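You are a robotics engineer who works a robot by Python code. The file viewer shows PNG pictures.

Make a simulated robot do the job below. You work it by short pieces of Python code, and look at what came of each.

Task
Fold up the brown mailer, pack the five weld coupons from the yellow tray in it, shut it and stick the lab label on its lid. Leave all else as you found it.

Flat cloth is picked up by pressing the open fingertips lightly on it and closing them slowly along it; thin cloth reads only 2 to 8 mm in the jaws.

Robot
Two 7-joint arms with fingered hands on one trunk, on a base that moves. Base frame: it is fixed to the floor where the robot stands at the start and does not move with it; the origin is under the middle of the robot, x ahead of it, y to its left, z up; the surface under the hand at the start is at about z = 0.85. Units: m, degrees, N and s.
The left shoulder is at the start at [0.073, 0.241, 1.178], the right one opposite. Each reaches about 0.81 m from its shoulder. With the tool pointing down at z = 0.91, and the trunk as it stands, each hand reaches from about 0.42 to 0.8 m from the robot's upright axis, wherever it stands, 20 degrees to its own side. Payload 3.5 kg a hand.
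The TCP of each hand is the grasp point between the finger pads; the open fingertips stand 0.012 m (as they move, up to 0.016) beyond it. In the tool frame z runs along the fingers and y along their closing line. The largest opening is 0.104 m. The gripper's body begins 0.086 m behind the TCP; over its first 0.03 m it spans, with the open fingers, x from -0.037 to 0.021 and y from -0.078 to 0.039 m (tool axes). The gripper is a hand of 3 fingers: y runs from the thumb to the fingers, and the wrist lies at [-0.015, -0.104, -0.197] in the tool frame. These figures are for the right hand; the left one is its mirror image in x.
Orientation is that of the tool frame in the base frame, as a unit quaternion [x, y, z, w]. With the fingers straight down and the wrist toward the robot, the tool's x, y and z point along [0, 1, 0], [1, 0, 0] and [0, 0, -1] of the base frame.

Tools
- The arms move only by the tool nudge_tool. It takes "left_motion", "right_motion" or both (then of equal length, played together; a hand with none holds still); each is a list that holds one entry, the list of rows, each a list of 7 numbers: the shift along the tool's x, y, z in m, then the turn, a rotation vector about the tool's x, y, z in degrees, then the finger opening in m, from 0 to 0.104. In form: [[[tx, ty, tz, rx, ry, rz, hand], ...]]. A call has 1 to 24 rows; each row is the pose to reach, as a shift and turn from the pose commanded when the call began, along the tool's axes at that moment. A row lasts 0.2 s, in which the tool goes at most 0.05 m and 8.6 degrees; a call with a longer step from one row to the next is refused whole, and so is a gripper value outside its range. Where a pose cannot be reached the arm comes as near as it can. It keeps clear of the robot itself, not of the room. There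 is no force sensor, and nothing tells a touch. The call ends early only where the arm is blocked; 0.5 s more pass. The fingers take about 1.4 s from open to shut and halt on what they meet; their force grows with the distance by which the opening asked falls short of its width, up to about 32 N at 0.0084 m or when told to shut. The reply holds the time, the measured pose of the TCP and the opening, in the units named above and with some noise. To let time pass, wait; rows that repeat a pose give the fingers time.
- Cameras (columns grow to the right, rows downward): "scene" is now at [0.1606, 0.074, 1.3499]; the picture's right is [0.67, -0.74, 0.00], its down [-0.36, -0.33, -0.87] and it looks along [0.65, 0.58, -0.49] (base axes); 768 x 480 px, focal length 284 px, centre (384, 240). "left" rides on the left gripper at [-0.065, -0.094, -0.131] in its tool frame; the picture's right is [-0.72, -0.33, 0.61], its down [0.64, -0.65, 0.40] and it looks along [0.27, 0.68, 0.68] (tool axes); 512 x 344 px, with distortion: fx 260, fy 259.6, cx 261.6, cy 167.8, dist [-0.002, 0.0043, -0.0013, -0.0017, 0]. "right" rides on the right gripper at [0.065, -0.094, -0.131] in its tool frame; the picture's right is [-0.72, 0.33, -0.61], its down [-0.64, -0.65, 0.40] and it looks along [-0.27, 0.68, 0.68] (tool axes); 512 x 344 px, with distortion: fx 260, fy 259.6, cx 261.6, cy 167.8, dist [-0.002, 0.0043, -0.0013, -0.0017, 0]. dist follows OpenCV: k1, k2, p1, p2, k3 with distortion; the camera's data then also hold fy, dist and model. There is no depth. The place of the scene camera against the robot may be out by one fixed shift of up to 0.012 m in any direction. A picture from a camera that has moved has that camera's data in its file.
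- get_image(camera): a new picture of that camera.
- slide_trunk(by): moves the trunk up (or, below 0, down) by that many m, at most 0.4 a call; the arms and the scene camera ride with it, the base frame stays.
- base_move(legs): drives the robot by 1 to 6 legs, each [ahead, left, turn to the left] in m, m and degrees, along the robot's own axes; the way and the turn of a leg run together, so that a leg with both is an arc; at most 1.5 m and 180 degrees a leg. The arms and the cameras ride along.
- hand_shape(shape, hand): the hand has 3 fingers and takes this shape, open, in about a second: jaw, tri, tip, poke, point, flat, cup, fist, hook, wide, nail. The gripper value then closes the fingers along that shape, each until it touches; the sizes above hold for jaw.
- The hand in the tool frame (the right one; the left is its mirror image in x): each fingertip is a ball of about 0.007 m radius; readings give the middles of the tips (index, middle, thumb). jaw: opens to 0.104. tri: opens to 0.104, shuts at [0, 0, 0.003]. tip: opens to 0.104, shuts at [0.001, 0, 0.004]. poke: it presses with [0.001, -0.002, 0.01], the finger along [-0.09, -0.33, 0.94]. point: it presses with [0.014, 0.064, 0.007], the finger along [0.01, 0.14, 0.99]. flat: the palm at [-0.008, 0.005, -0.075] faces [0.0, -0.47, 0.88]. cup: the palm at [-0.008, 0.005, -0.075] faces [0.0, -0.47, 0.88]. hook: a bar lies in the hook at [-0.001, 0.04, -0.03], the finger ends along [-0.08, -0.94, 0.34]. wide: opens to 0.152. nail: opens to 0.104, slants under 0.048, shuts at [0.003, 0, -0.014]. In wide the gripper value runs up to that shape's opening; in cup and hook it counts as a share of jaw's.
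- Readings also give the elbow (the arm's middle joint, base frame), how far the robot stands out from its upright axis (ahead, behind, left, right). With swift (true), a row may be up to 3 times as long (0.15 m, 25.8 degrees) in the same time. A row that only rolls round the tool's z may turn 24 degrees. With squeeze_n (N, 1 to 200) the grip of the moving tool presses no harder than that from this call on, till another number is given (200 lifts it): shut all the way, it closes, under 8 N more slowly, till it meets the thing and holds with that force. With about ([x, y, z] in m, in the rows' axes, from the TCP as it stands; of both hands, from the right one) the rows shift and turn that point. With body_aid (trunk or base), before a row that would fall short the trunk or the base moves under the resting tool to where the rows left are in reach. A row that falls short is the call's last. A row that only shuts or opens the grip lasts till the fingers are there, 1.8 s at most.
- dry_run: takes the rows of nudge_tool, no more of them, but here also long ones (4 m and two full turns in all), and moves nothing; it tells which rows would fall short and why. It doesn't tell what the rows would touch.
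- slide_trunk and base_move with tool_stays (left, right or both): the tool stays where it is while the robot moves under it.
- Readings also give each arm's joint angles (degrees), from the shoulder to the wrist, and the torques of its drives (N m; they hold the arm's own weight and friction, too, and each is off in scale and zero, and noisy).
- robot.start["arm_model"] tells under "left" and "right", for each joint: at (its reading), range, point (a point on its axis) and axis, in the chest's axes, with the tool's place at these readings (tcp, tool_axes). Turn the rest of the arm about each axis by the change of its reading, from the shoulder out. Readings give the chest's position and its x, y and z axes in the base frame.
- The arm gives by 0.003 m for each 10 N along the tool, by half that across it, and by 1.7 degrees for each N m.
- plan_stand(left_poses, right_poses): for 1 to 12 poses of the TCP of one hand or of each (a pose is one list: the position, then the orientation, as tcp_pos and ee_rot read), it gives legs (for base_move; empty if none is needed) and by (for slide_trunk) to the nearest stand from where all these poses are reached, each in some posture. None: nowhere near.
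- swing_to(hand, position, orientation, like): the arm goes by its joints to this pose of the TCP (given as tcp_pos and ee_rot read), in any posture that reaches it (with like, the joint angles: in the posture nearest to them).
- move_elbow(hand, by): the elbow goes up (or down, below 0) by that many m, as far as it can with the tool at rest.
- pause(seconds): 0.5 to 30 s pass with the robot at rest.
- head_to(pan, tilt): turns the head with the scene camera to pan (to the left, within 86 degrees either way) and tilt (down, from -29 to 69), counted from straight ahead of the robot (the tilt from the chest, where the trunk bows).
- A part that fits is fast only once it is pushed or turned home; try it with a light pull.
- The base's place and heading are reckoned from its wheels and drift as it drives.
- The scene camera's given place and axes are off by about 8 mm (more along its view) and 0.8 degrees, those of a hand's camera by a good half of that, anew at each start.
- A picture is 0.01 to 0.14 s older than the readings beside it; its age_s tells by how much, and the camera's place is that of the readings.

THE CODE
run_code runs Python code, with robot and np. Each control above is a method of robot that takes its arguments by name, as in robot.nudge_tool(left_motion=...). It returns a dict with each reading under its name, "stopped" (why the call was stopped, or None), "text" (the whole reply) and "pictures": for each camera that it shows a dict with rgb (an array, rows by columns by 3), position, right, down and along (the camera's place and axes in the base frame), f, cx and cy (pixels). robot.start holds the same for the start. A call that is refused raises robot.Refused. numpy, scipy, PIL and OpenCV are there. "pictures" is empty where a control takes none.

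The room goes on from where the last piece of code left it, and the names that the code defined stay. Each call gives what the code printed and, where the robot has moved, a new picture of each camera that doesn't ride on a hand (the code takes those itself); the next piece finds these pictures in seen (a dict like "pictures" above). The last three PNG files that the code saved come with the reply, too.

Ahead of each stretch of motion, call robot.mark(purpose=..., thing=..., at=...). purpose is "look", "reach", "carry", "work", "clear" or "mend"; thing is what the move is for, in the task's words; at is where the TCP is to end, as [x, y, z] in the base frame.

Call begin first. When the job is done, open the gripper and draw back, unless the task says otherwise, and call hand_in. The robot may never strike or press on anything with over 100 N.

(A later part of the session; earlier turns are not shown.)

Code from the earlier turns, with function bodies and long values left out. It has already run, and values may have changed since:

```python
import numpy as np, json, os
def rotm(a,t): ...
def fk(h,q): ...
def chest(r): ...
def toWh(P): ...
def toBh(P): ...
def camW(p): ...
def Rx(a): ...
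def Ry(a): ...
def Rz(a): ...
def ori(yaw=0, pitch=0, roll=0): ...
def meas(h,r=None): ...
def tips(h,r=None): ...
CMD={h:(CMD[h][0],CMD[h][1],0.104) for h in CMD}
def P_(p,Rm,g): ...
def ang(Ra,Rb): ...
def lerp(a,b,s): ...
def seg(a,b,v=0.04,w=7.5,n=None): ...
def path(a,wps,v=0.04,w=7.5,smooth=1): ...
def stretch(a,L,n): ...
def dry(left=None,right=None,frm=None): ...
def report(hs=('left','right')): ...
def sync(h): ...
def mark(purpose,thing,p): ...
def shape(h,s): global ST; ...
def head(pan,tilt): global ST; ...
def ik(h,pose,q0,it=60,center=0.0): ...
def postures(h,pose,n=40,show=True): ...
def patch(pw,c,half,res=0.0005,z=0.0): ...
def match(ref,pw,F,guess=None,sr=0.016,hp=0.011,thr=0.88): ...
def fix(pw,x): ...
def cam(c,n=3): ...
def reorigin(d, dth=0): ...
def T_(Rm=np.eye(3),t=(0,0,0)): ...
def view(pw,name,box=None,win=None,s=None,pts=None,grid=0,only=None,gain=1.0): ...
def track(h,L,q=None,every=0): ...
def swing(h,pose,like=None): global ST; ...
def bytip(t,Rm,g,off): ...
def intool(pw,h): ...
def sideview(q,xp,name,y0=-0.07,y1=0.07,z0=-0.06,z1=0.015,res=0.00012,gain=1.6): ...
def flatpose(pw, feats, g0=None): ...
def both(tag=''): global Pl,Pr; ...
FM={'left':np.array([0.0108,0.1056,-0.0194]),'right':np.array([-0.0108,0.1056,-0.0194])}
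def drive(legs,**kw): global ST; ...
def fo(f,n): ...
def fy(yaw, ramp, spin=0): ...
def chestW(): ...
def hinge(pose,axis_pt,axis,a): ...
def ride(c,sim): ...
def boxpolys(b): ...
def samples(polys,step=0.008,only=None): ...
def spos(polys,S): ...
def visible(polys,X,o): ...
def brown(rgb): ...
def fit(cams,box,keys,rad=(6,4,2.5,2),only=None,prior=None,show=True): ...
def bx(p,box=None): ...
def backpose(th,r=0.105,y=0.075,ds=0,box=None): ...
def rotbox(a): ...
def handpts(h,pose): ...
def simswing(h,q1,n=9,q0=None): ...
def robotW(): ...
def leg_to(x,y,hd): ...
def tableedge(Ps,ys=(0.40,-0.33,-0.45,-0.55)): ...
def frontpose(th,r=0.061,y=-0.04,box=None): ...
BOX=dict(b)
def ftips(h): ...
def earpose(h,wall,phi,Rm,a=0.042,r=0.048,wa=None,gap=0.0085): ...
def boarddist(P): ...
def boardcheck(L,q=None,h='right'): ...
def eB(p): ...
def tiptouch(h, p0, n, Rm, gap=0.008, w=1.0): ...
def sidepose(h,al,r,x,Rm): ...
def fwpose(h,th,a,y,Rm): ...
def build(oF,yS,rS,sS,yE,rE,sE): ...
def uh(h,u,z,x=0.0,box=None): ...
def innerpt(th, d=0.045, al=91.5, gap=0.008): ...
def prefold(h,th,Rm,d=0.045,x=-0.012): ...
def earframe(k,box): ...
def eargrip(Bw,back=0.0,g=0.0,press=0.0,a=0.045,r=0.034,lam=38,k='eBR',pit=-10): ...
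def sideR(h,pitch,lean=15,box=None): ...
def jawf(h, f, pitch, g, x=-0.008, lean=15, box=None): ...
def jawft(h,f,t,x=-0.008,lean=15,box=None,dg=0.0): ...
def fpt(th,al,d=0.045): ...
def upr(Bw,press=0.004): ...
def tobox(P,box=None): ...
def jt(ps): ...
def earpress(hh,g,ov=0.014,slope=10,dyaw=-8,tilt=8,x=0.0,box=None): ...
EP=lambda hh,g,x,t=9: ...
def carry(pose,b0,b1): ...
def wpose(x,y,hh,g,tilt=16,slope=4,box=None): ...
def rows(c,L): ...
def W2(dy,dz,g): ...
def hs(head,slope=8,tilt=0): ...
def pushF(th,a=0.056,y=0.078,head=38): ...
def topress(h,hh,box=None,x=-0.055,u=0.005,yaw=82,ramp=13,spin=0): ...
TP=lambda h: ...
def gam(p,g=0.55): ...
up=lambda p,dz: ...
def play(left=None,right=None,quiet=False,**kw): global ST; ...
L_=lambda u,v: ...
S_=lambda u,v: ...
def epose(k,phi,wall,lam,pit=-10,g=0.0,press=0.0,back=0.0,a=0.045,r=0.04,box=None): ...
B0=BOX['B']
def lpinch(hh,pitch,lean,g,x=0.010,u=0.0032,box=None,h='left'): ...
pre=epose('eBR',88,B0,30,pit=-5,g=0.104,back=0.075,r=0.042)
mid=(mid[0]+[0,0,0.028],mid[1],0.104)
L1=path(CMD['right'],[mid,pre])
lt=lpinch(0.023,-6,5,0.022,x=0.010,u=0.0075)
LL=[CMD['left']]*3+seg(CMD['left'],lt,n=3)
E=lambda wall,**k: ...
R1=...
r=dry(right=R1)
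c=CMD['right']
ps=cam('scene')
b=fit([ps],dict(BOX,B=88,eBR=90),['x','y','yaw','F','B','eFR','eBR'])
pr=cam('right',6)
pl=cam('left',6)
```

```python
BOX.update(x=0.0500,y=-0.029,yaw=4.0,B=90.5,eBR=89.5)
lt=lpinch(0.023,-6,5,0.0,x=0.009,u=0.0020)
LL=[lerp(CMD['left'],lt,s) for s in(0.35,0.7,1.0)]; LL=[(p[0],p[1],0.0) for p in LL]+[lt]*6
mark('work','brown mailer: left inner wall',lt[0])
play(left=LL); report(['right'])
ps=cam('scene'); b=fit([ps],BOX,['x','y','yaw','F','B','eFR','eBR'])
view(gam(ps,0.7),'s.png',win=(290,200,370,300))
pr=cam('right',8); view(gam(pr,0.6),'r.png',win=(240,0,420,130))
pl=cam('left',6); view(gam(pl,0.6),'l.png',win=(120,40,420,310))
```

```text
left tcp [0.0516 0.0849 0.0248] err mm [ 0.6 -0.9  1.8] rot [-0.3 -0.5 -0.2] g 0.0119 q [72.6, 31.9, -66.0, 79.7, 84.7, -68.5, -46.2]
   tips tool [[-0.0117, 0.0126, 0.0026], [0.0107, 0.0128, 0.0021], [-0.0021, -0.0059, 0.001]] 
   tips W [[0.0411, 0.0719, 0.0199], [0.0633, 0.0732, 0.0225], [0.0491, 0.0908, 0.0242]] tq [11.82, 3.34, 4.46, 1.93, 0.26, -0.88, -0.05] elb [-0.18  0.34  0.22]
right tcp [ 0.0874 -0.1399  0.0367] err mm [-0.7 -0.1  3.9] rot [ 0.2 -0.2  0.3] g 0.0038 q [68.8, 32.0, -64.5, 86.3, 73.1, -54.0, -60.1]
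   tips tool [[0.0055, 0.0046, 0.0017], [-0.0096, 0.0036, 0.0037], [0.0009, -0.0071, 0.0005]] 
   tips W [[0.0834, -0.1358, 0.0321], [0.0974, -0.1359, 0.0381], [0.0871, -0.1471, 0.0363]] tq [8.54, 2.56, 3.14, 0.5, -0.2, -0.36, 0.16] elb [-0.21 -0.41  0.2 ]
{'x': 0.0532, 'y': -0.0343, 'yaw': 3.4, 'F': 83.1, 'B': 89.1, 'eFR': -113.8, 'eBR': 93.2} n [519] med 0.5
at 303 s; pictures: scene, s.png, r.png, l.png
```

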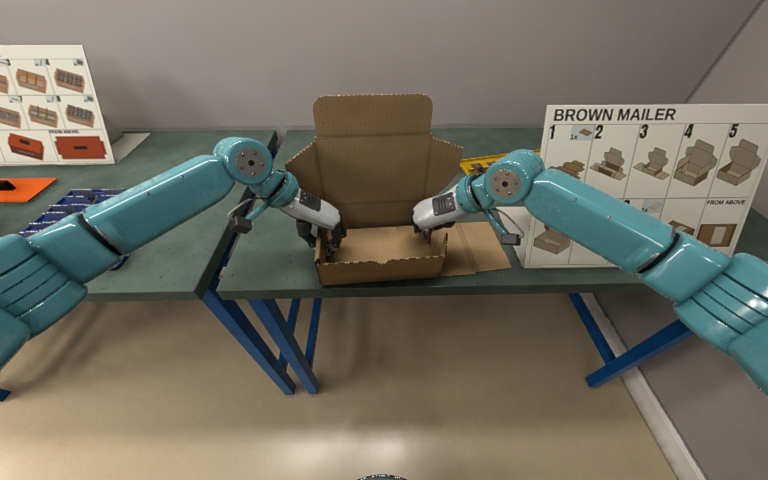

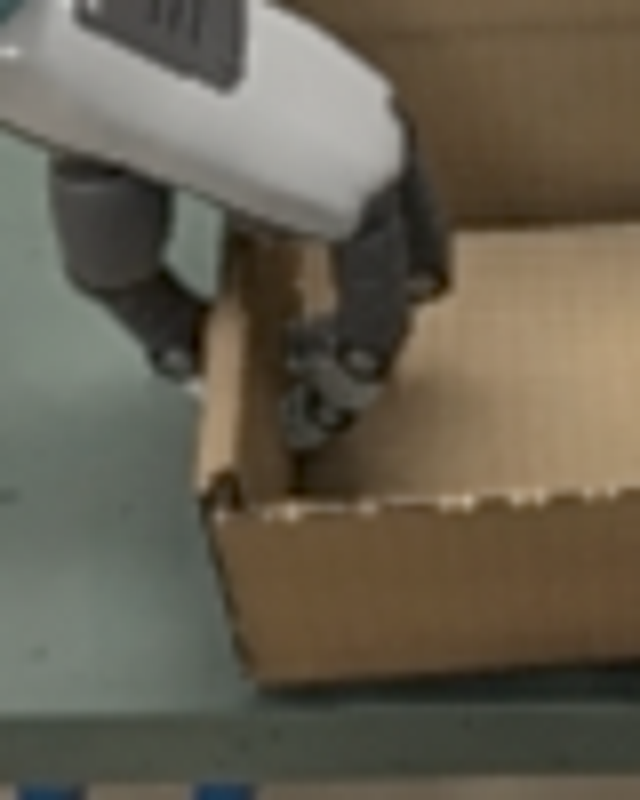

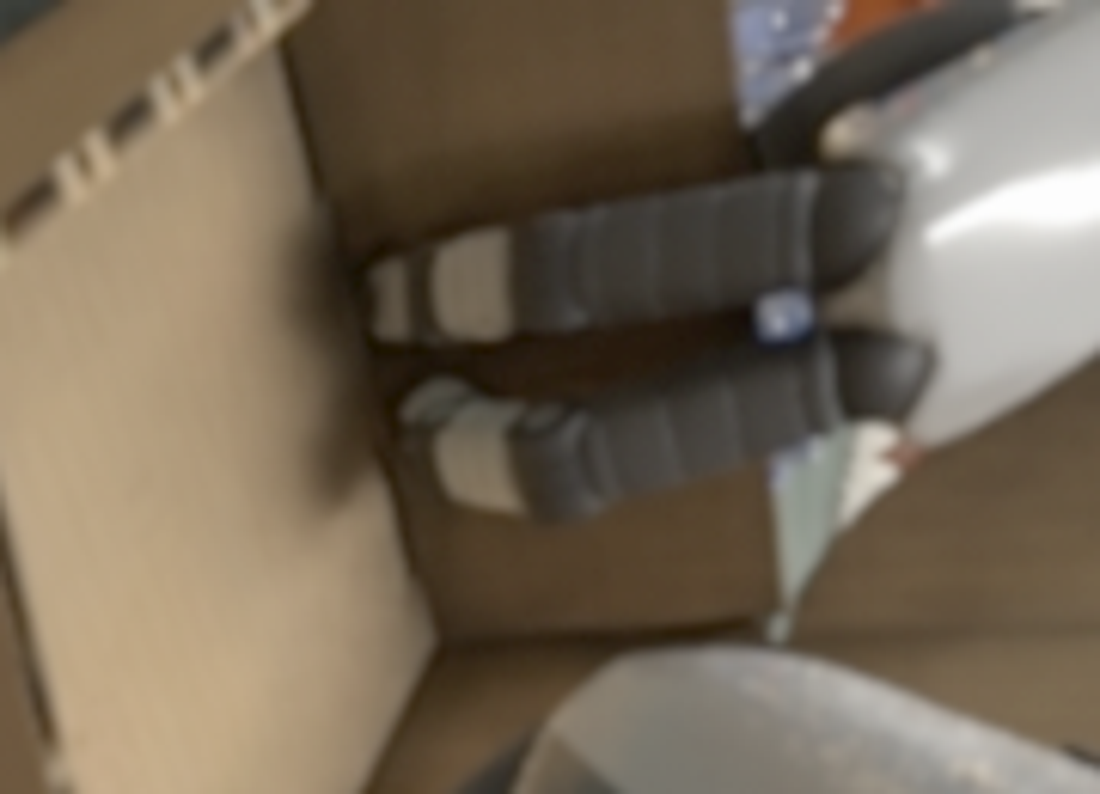

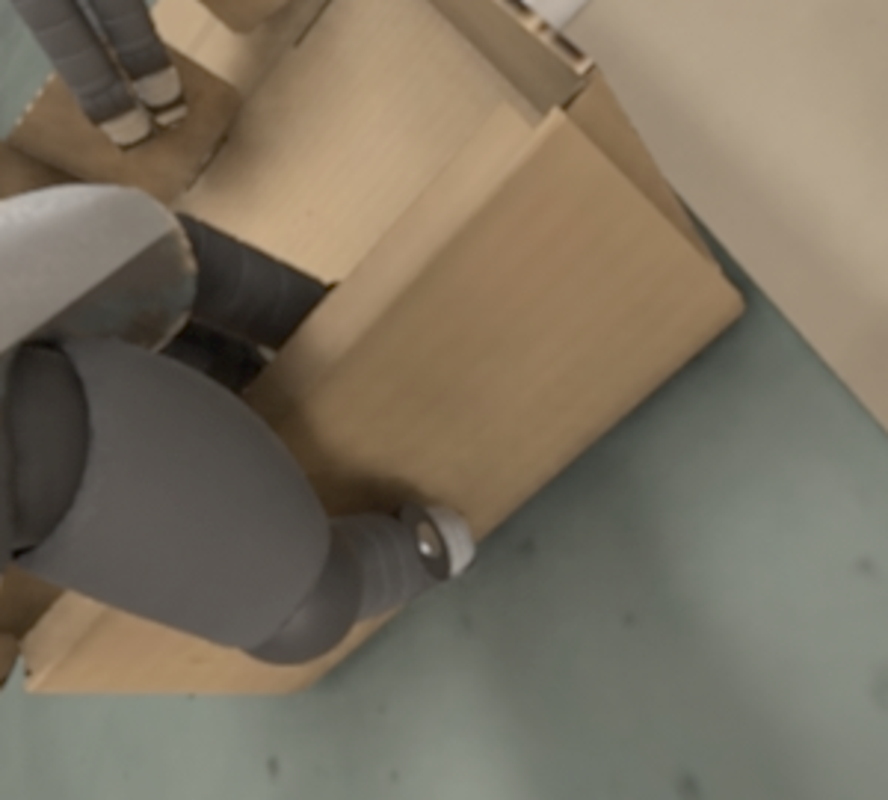

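```python
b=fit([ps],dict(BOX,x=0.052,y=-0.033,eFR=71),['x','y','yaw','F','B']); BOX.update(x=b['x'],y=b['y'],yaw=b['yaw'])
c=CMD['right']
EF=lambda wall,**k: epose('eFR',90,wall,-22,pit=-5,r=0.048,a=0.046,**k)
a1=(c[0]+[0,0,0.005],c[1],0.016); a2=(c[0]+[0,-0.001,0.009],c[1],0.032); a3=(c[0]+[-0.004,-0.002,0.012],c[1],0.048)
t=EF(84,g=0.066); 
R1=[a1,a2,a3]+[(p[0],p[1],0.066) for p in seg(a3,t,n=3)]+[EF(84,g=g) for g in(0.05,0.034,0.018,0,0,0,0,0,0)]
R2=[EF(87,press=0.001),EF(90,press=0.003),EF(90,press=0.005),EF(90,press=0.006)]
r=dry(right=R1+R2)
if 'every row' in r['text']:
    mark('work','right front ear of the brown mailer',R2[-1][0])
    play(right=R1+R2); report(['left'])
    ps=cam('scene'); b=fit([ps],dict(BOX,F=88,eFR=90),['x','y','yaw','F','B'])
    view(gam(ps,0.7),'s.png',box=b,win=(260,80,520,310),pts=list(tips('right'))+list(tips('left')))
    pl=cam('left',6); view(gam(pl,0.6),'l.png',win=(120,40,420,310))
```

```text
{'x': 0.0532, 'y': -0.0344, 'yaw': 3.4, 'F': 83.3, 'B': 89.2} n [518] med 0.5
every row is in reach
right fingertips at the last pose, as now bent (base frame): [[0.244, 0.453, 0.887], [0.257, 0.459, 0.892], [0.252, 0.444, 0.89]]
right tcp [ 0.0354 -0.1486  0.0439] err mm [1.1 0.4 3.1] rot [ 0.2 -0.1 -0.1] g 0.0 q [68.4, 36.7, -63.7, 95.8, 75.7, -61.3, -51.6]
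   tips tool [[0.0066, 0.007, 0.0043], [-0.01, 0.0048, 0.0032], [0.0011, -0.0058, 0.0031]] 
   tips W [[0.0308, -0.1423, 0.0369], [0.0458, -0.1435, 0.0443], [0.0357, -0.1547, 0.0411]] tq [6.91, 1.4, 1.96, 1.78, 0.23, -0.63, 0.08] elb [-0.22 -0.43  0.21]
left tcp [0.0512 0.0848 0.0241] err mm [ 0.2 -1.1  1.1] rot [-0.2 -0.1 -0.5] g 0.0113 q [72.6, 31.9, -66.0, 79.6, 84.9, -68.9, -46.4]
   tips tool [[-0.0027, 0.0124, 0.0026], [0.0115, 0.0136, 0.0016], [0.0019, -0.0064, 0.0008]] 
   tips W [[0.0496, 0.0726, 0.02], [0.0637, 0.0721, 0.0222], [0.0527, 0.0913, 0.0241]] tq [14.33, 2.34, 5.51, 1.52, -0.06, 0.38, 0.01] elb [-0.18  0.34  0.22]
{'x': 0.0531, 'y': -0.0321, 'yaw': 2.1, 'F': 89.8, 'B': 91.0} n [473] med 0.43
at 310 s; pictures: scene, s.png, l.png
```

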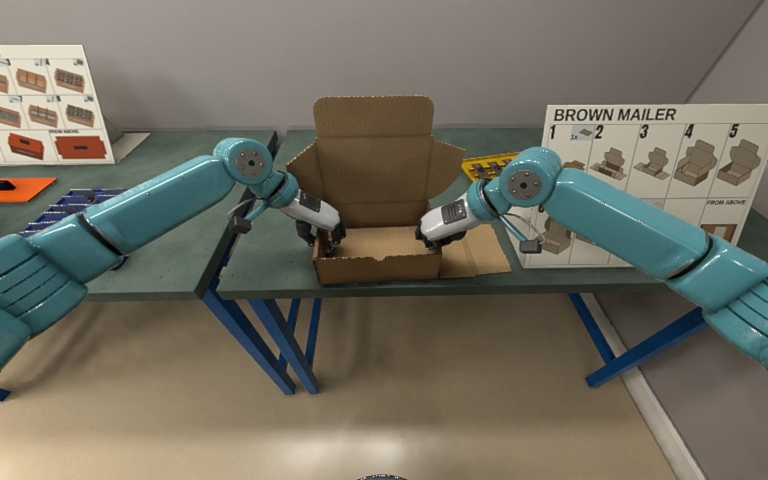

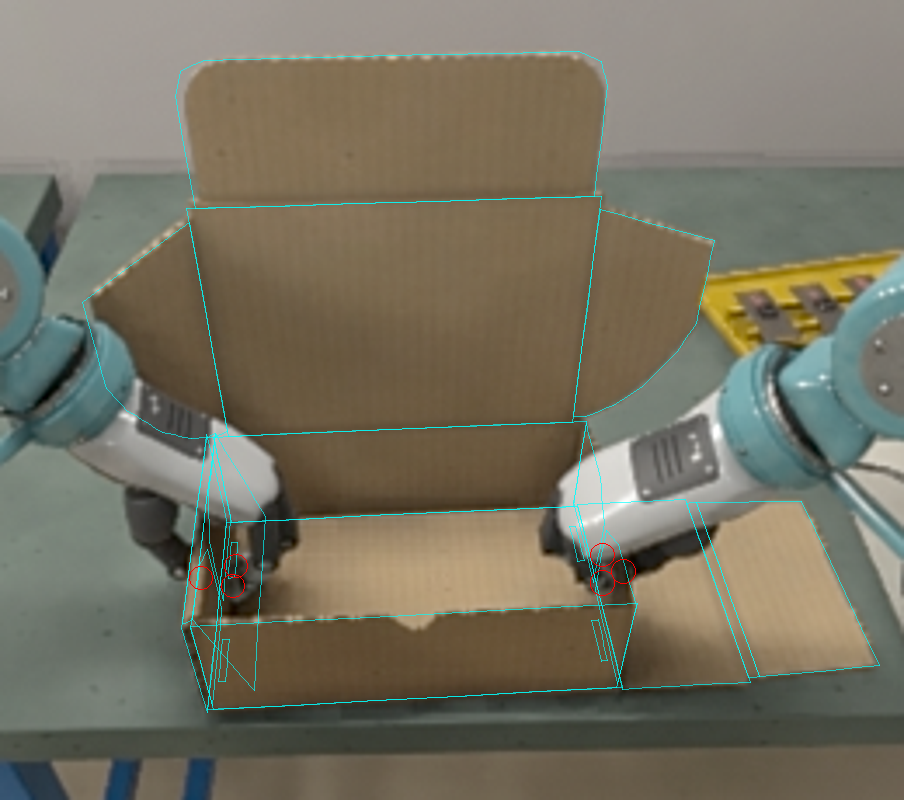

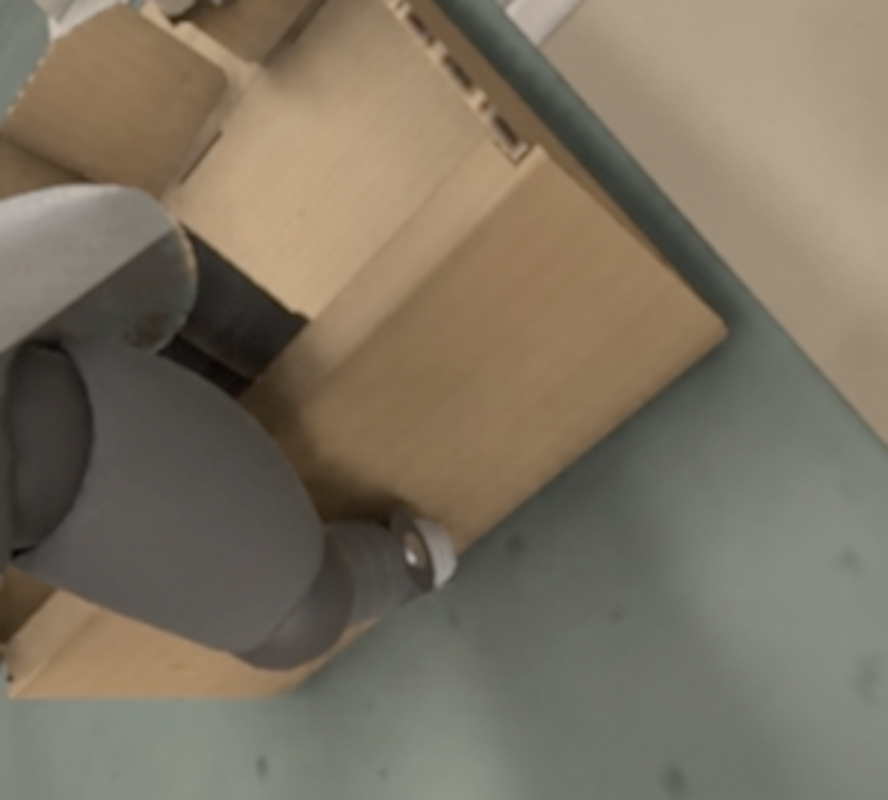

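```python
BOX.update(x=b['x'],y=b['y'],yaw=b['yaw'],F=89.8,B=90.5,eFR=90,eBR=92,sL=80,iL=100,oL=90)
c=CMD['right']
TP=lambda h: topress('right',h,x=-0.056,u=0.009,ramp=16,spin=11)
hi=(bx([-0.045,-0.085,0.118],BOX),lerp(c,TP(0.1),0.35)[1],0.04)
R1=[(c[0]+[0,0,0.004],c[1],0.016),(c[0]+[0,0,0.008],c[1],0.026),(c[0]+[-0.004,0,0.034],c[1],0.03)]
R1+=path(R1[-1],[(c[0]+[-0.01,0.005,0.058],lerp(c,hi,0.4)[1],0.035),hi],v=0.035)
r=dry(right=R1+seg(hi,TP(0.1)))
if 'every row' in r['text']:
    mark('reach','brown mailer: left wall top',TP(0.07)[0])
    play(right=R1,quiet=True); shape('right','flat')
    R2=path(CMD['right'],[TP(0.115),TP(0.08)],v=0.04)
    for p in R2: print(np.round(tobox(p[0]+p[1]@FM['right'],BOX),3))
    ps=cam('scene'); b=fit([ps],BOX,['x','y','yaw','F','B','eFR','eBR'])
    view(gam(ps,0.7),'s.png',win=(290,200,370,300))
    pr=cam('right',6); view(gam(pr,0.6),'r.png')
    pl=cam('left',6); view(gam(pl,0.6),'l.png',win=(120,40,420,310))
```

```text
every row is in reach
right fingertips at the last pose, as now bent (base frame): [[0.12, 0.61, 0.9], [0.137, 0.613, 0.897], [0.127, 0.6, 0.897]]
[-0.032  0.05   0.136]
[-0.033  0.08   0.128]
[-0.033  0.109  0.121]
[-0.034  0.139  0.113]
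[-0.033  0.161  0.098]
[-0.034  0.169  0.069]
{'x': 0.0593, 'y': -0.0312, 'yaw': 5.0, 'F': 89.8, 'B': 91.2, 'eFR': 81.4, 'eBR': 80.1} n [483] med 0.39
at 313 s; pictures: scene, s.png, r.png, l.png
```

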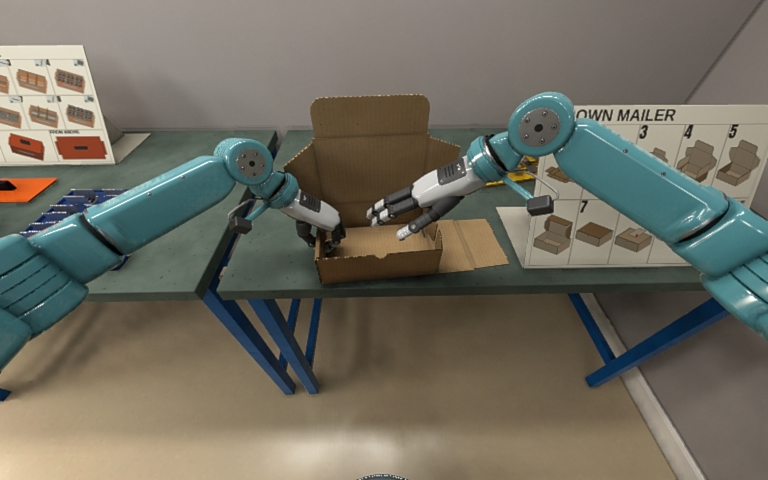

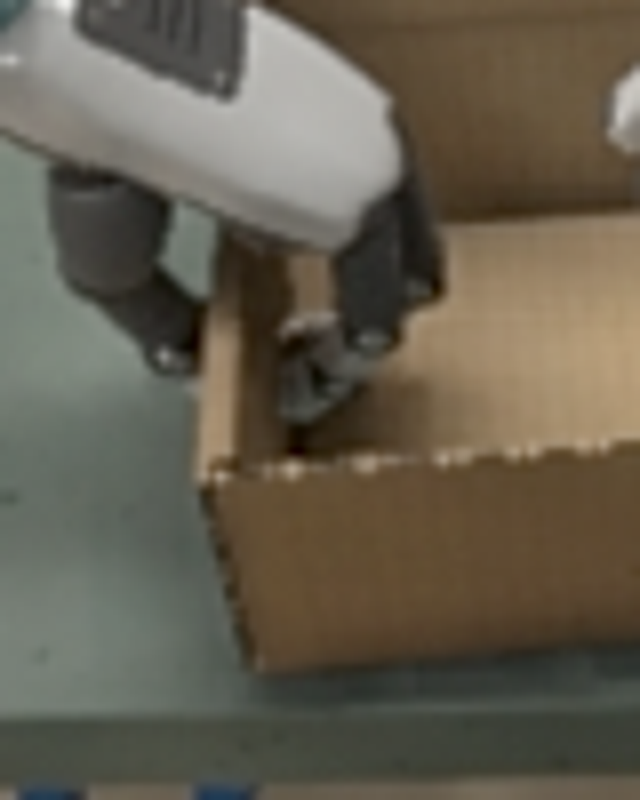

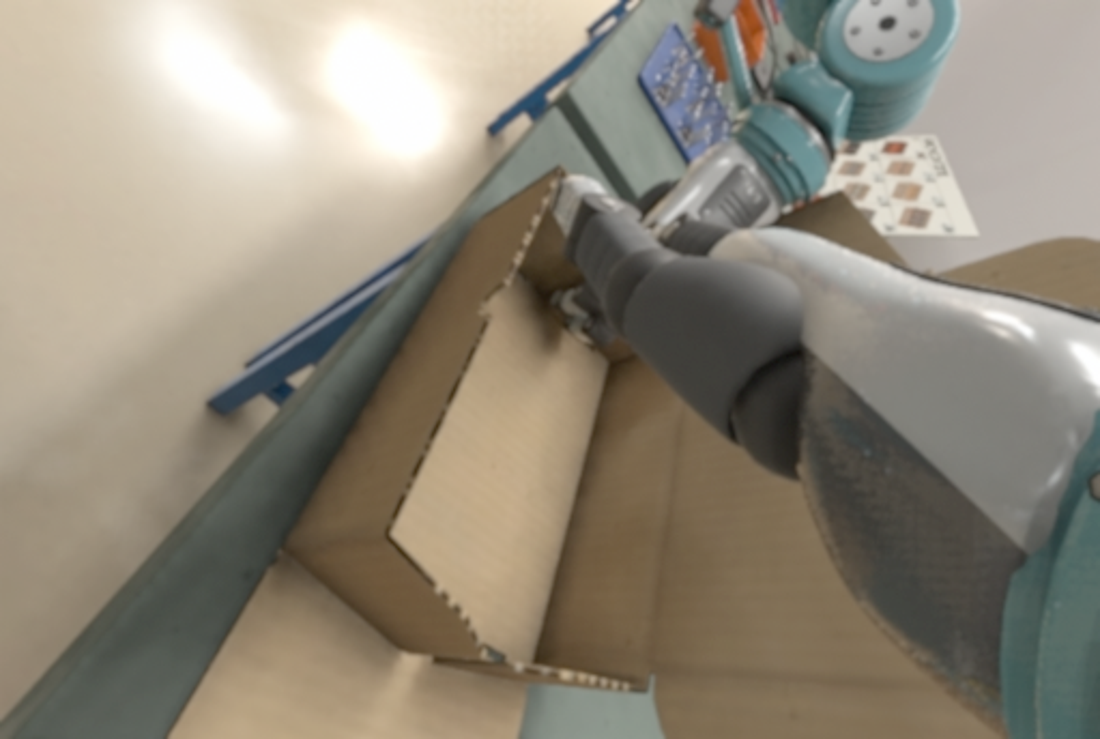

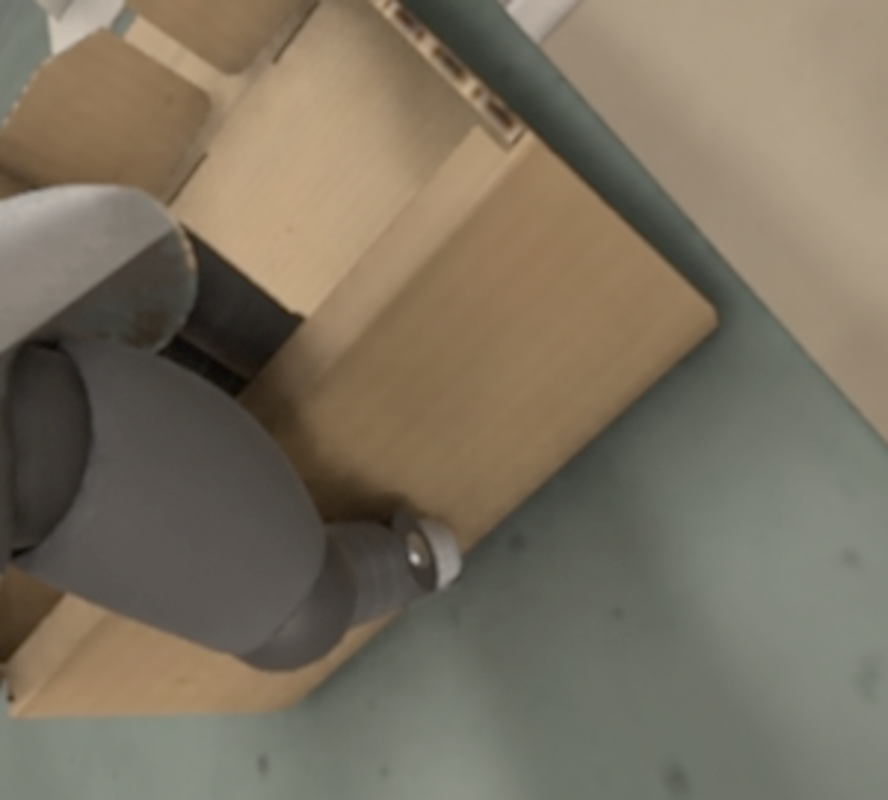

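```python
BOX.update({k:b[k] for k in('x','y','yaw','eFR','eBR')})
TP=lambda h: topress('right',h,x=-0.061,u=0.009,ramp=16,spin=11)
R2=path(CMD['right'],[TP(0.112),TP(0.078)],v=0.04)
R3=[TP(h) for h in(0.070,0.064,0.058,0.052,0.047,0.044,0.044)]
lc=CMD['left']; LL=[lc]*(len(R2)+3)+[up(lc,-0.001),up(lc,-0.002),up(lc,-0.003),up(lc,-0.003)]
r=dry(left=LL,right=R2+R3)
if 'every row' in r['text']:
    mark('work','brown mailer: left wall top',R3[-1][0])
    play(left=LL,right=R2+R3)
    ps=cam('scene'); view(gam(ps,0.7),'s.png',win=(260,150,520,310))
    pr=cam('right',8); view(gam(pr),'r.png',win=(240,110,430,300))
    pl=cam('left',6); view(gam(pl,0.6),'l.png',win=(120,40,420,310))
```

```text
every row is in reach
left fingertips at the last pose, as now bent (base frame): [[0.179, 0.664, 0.867], [0.192, 0.669, 0.868], [0.174, 0.681, 0.87]]
right fingertips at the last pose, as now bent (base frame): [[0.1, 0.684, 0.888], [0.117, 0.7, 0.88], [0.082, 0.634, 0.909]]
left tcp [0.0498 0.0854 0.0216] err mm [-1.2 -0.4  1.6] rot [-0.2 -0.5 -0.2] g 0.0115 q [72.3, 31.9, -66.1, 79.5, 84.5, -68.3, -46.4]
   tips tool [[-0.0091, 0.011, 0.0021], [0.0109, 0.012, 0.0021], [-0.0015, -0.0073, 0.0016]] 
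   tips W [[0.0418, 0.0741, 0.0175], [0.0617, 0.0745, 0.0193], [0.0479, 0.0927, 0.0206]] tq [13.31, 0.62, 4.9, 2.66, 0.84, -0.28, 0.12] elb [-0.18  0.34  0.22]
right tcp [-0.0208  0.0399  0.01  ] err mm [ 1.8  3.5 14.8] rot [ 2.7 -1.7  0. ] g 0.0 q [63.4, 11.4, -63.1, 72.4, 90.7, -58.2, -40.9]
   tips tool [[0.0116, 0.0967, -0.0253], [-0.01, 0.1099, -0.024], [0.0406, 0.0572, -0.0471]] 
   tips W [[-0.0159, 0.127, 0.0603], [0.0069, 0.1379, 0.0589], [-0.0469, 0.086, 0.0758]] tq [2.52, 3.63, -5.52, -4.87, -2.66, -3.11, 0.13] elb [-0.19 -0.31  0.16]
at 316 s; pictures: scene, s.png, r.png, l.png
```

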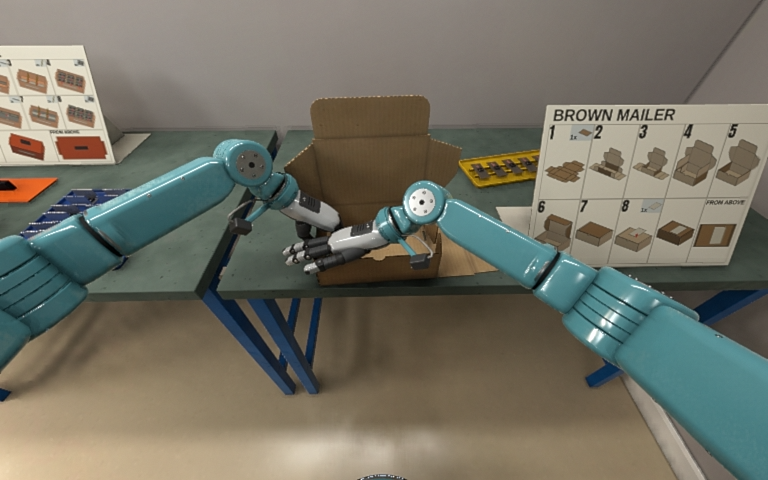

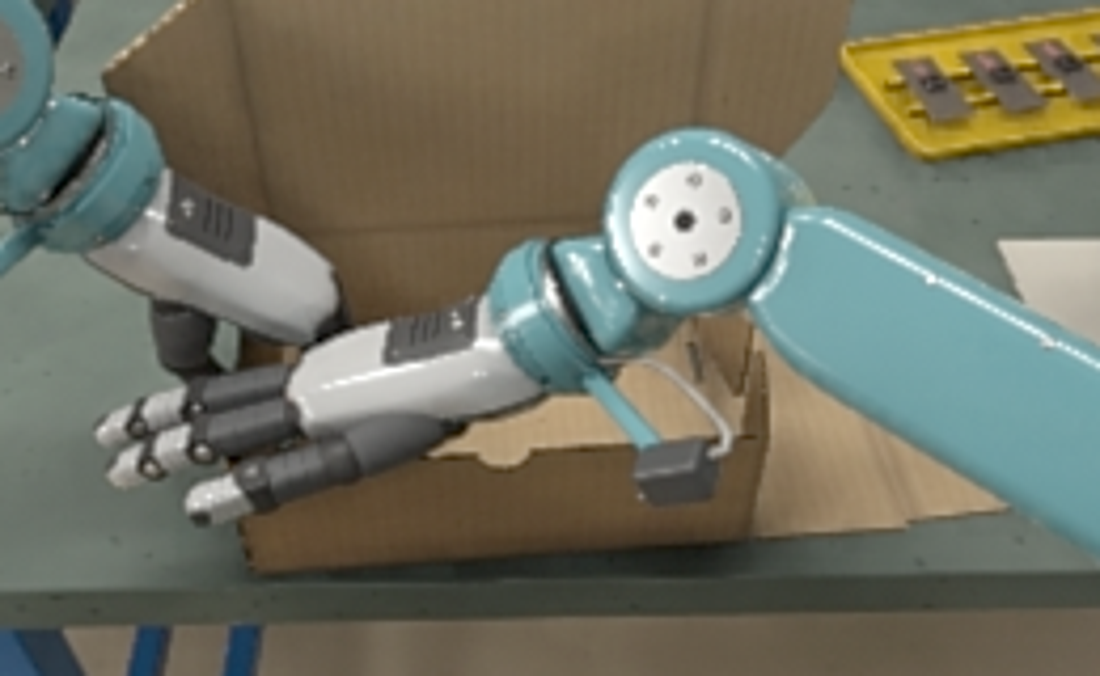

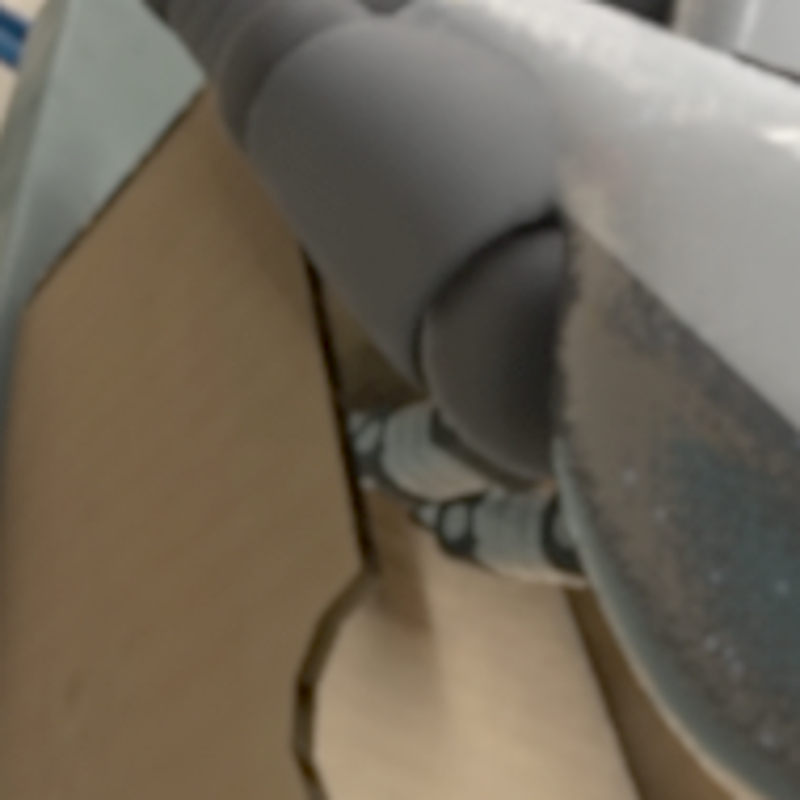

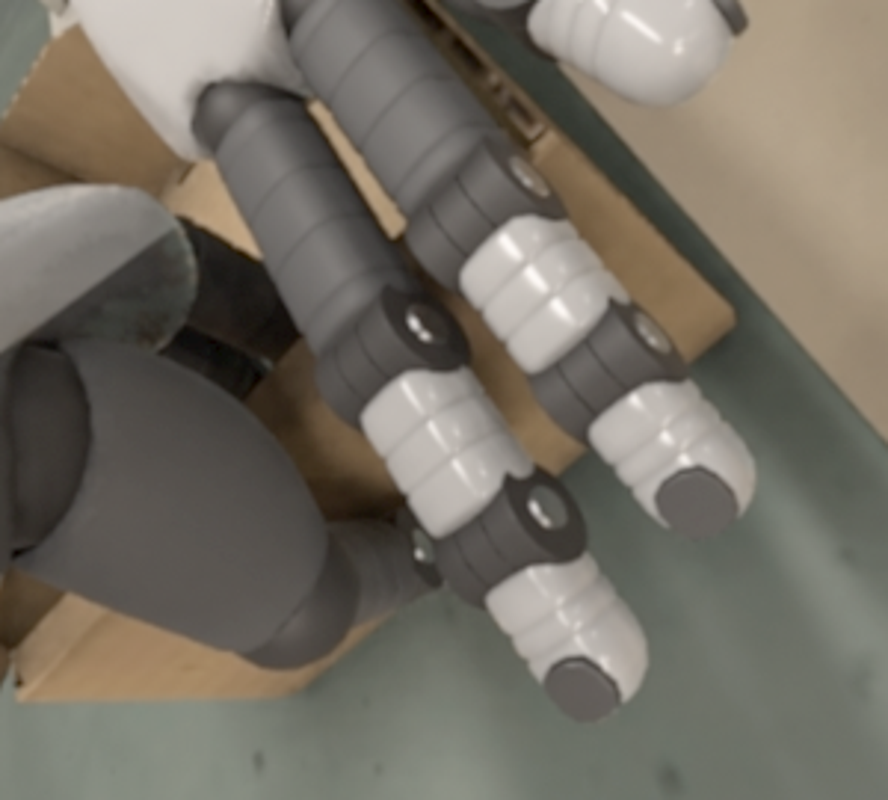

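```python
pl_before=None
c=CMD['right']
hi=(bx([-0.07,-0.045,0.085],BOX),fy(BOX['yaw']+80,16,8),0.104)
R1=path(c,[TP(0.075),TP(0.105),hi],v=0.035)
for p in R1: print(np.round(tobox(p[0]+p[1]@FM['right'],BOX),3),end=' ')
lc=CMD['left']
mark('clear','brown mailer: left wall top',hi[0])
play(left=[up(lc,0.001),up(lc,0.002)],right=R1)
ps=cam('scene',6); view(gam(ps,0.7),'s.png',win=(290,200,370,300))
pr=cam('right',8); view(gam(pr),'r.png',win=(200,50,400,250))
pl=cam('left',6); view(gam(pl,0.6),'l.png',win=(120,40,420,310))
```

```text
[-0.039  0.169  0.064] [-0.039  0.161  0.088] [-0.037  0.139  0.102] [-0.036  0.109  0.109] [-0.035  0.079  0.117] [-0.033  0.049  0.124] left tcp [0.0524 0.0858 0.0226] err mm [ 1.4 -0.1  0.6] rot [-0.1 -0.2 -0.1] g 0.0112 q [72.4, 31.9, -66.0, 79.7, 84.6, -68.6, -46.2]
   tips tool [[-0.0091, 0.011, 0.0021], [0.0098, 0.0114, 0.0018], [-0.0025, -0.007, 0.0007]] 
   tips W [[0.0444, 0.0745, 0.0186], [0.0632, 0.0753, 0.0206], [0.0495, 0.0926, 0.0224]] tq [13.38, 1.27, 5.09, 2.2, 0.17, 0.24, 0.01] elb [-0.18  0.34  0.22]
right tcp [-0.0075 -0.082   0.0847] err mm [-0.9  0.1 -0.3] rot [0.  0.1 0.2] g 0.0962 q [68.1, 28.6, -56.2, 85.3, 97.3, -69.4, -38.5]
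   tips tool [[0.0109, 0.096, -0.0234], [-0.0106, 0.1059, -0.0196], [0.0406, 0.0572, -0.0471]] 
   tips W [[-0.0015, 0.007, 0.1285], [0.0207, 0.0148, 0.124], [-0.0339, -0.0322, 0.1476]] tq [10.23, 0.5, 5.18, 3.49, 0.56, 0.56, 0.09] elb [-0.2 -0.4  0.2]
at 318 s; pictures: scene, s.png, r.png, l.png
```

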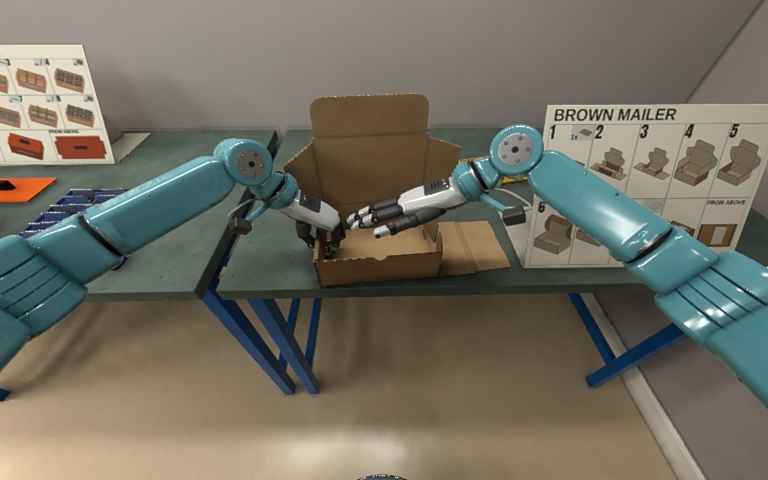

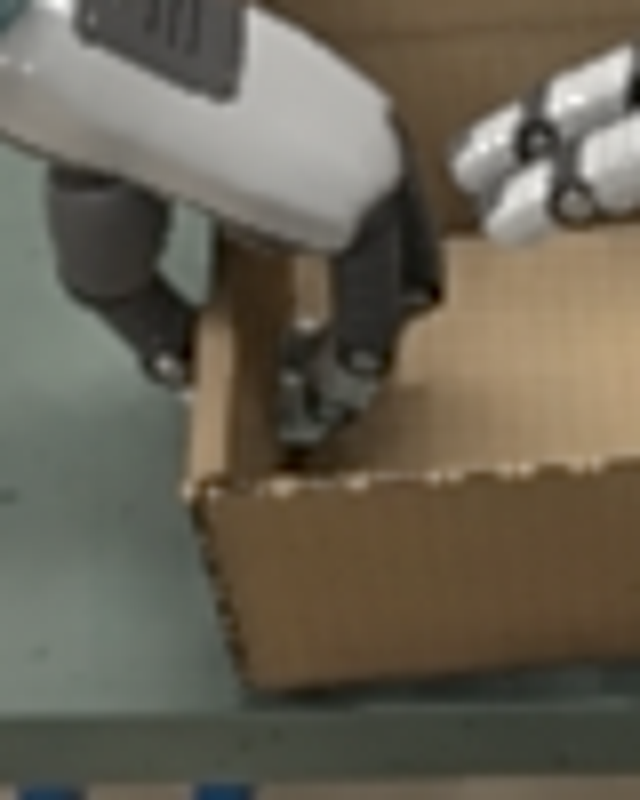

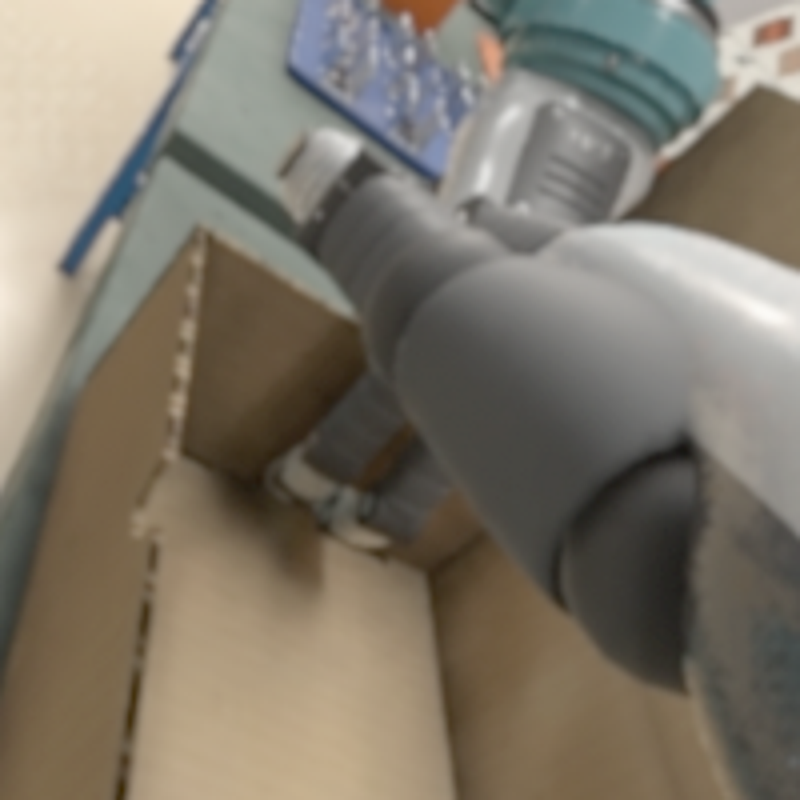

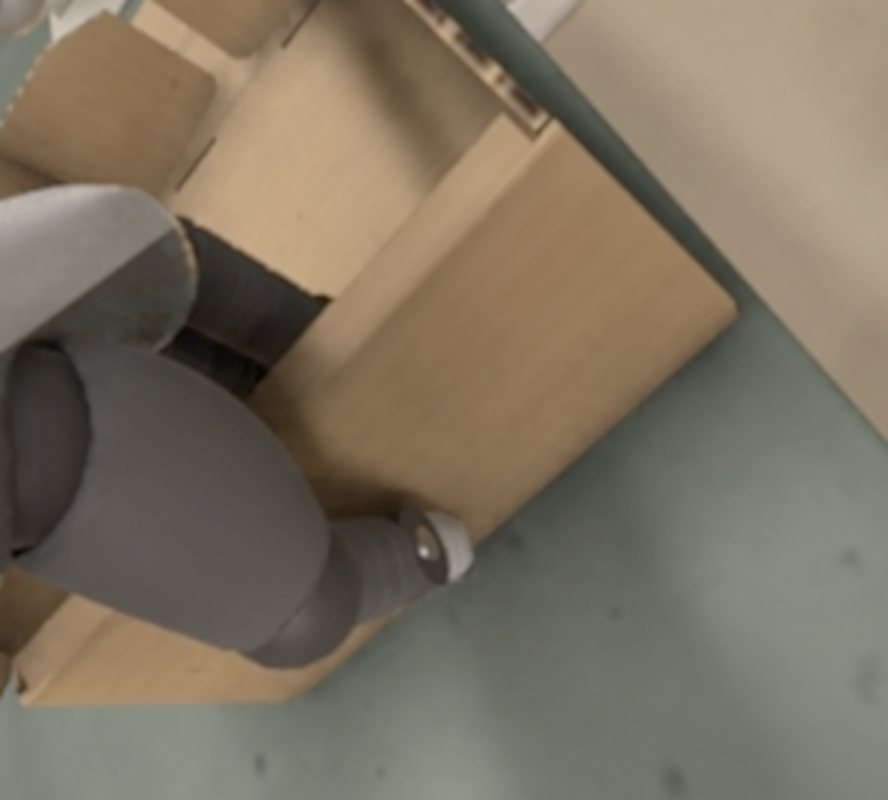

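```python
ps=cam('scene',6); b=fit([ps],BOX,['x','y','yaw','F','B','eFR','eBR','dL'])
view(gam(ps,0.8),'s.png',box=b,win=(260,80,600,330))
for n in('oR','iR'): print(n,np.round(boxpolys(b)[n],3).tolist())
print(ftips('right'),ftips('left'))
```

```text
{'x': 0.0534, 'y': -0.0309, 'yaw': 4.4, 'F': 90.2, 'B': 89.5, 'eFR': 80.8, 'eBR': 79.6, 'dL': 41.9} n [494] med 0.43
oR [[-0.013, -0.153, 0.001], [0.137, -0.141, 0.001], [0.143, -0.214, 0.001], [-0.007, -0.226, 0.001]]
iR [[-0.003, -0.232, 0.001], [0.14, -0.221, 0.001], [0.143, -0.293, 0.001], [0.006, -0.303, 0.001]]
[[ 0.0118  0.096  -0.0253]
 [-0.0109  0.106  -0.0195]
 [ 0.0403  0.0571 -0.0476]] [[-0.0118  0.096  -0.0253]
 [ 0.0109  0.106  -0.0195]
 [-0.0403  0.0571 -0.0476]]
at 318 s; pictures: s.png
```

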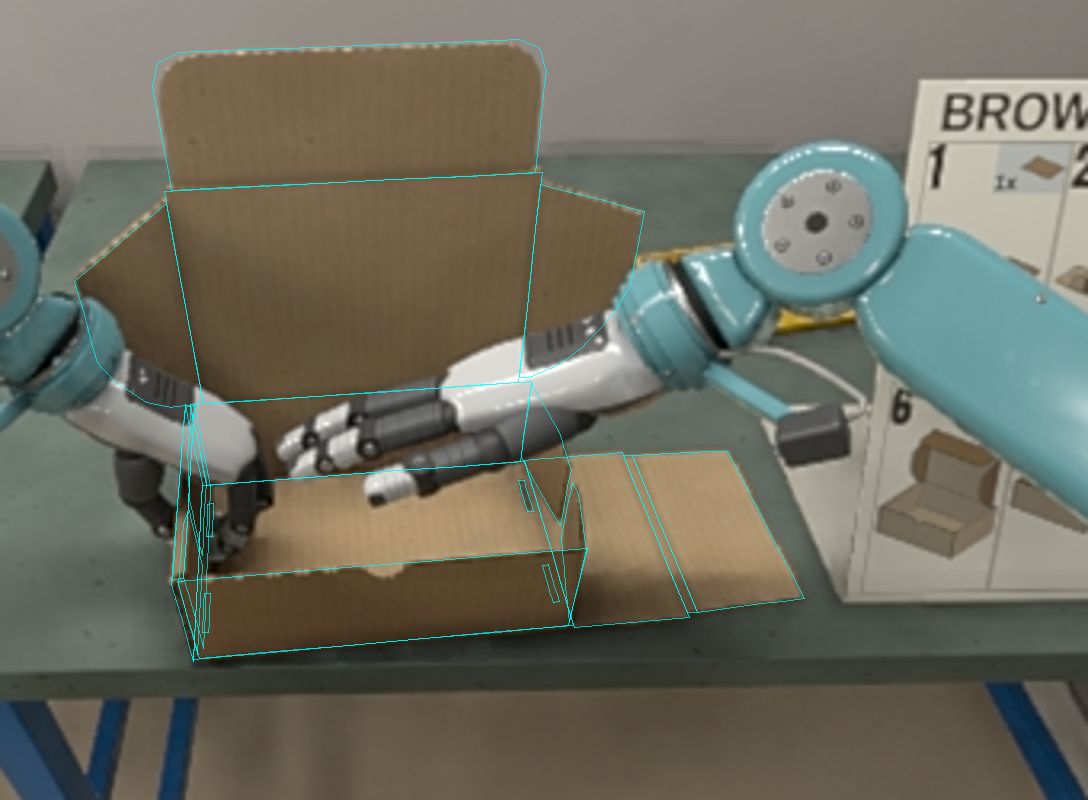

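```python
BOX.update(b); BOX.update(sL=88,iL=92,oL=90)
b1=dict(BOX,x=0.009,y=-0.018,yaw=-3.5)
c=CMD['left']; t=carry(c,BOX,b1)
LL=seg(c,t,n=5)+[t]
r=dry(left=LL)
if 'every row' in r['text']:
    mark('carry','brown mailer',t[0])
    play(left=LL,quiet=True)
    mark('clear','brown mailer: left wall (check that the tabs hold)',t[0])
    play(left=[(t[0],t[1],0.03)]*2)
    ps=cam('scene',6); b=fit([ps],dict(b1,yaw=-2),['x','y','yaw','F','B','eFR','eBR','iL'],rad=(8,6,4,2.5,2))
    view(gam(ps,0.7),'s.png',win=(270,200,390,320))
    pr=cam('right',8); view(gam(pr),'r.png',win=(150,50,400,280))
    pl=cam('left',6); view(gam(pl,0.6),'l.png',win=(120,40,420,310))
```

```text
every row is in reach
left fingertips at the last pose, as now bent (base frame): [[0.141, 0.662, 0.868], [0.159, 0.667, 0.87], [0.142, 0.681, 0.872]]
left tcp [0.0223 0.0976 0.0211] err mm [-0.4 -0.4 -0.9] rot [-0.2  0.   0. ] g 0.0322 q [71.7, 36.3, -66.9, 85.6, 88.8, -70.2, -52.1]
   tips tool [[-0.0054, 0.0231, 0.0041], [0.0114, 0.0237, 0.0036], [0.0003, -0.0207, 0.002]] 
   tips W [[0.016, 0.0754, 0.0142], [0.0326, 0.0736, 0.0161], [0.024, 0.1183, 0.0212]] tq [12.83, 1.92, 5.3, 1.52, 0.27, 0.28, 0.02] elb [-0.19  0.36  0.22]
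{'x': 0.0097, 'y': -0.0192, 'yaw': -3.8, 'F': 83.4, 'B': 84.9, 'eFR': 78.7, 'eBR': 79.0, 'iL': 91.9} n [513] med 0.5
at 321 s; pictures: scene, s.png, r.png, l.png
```

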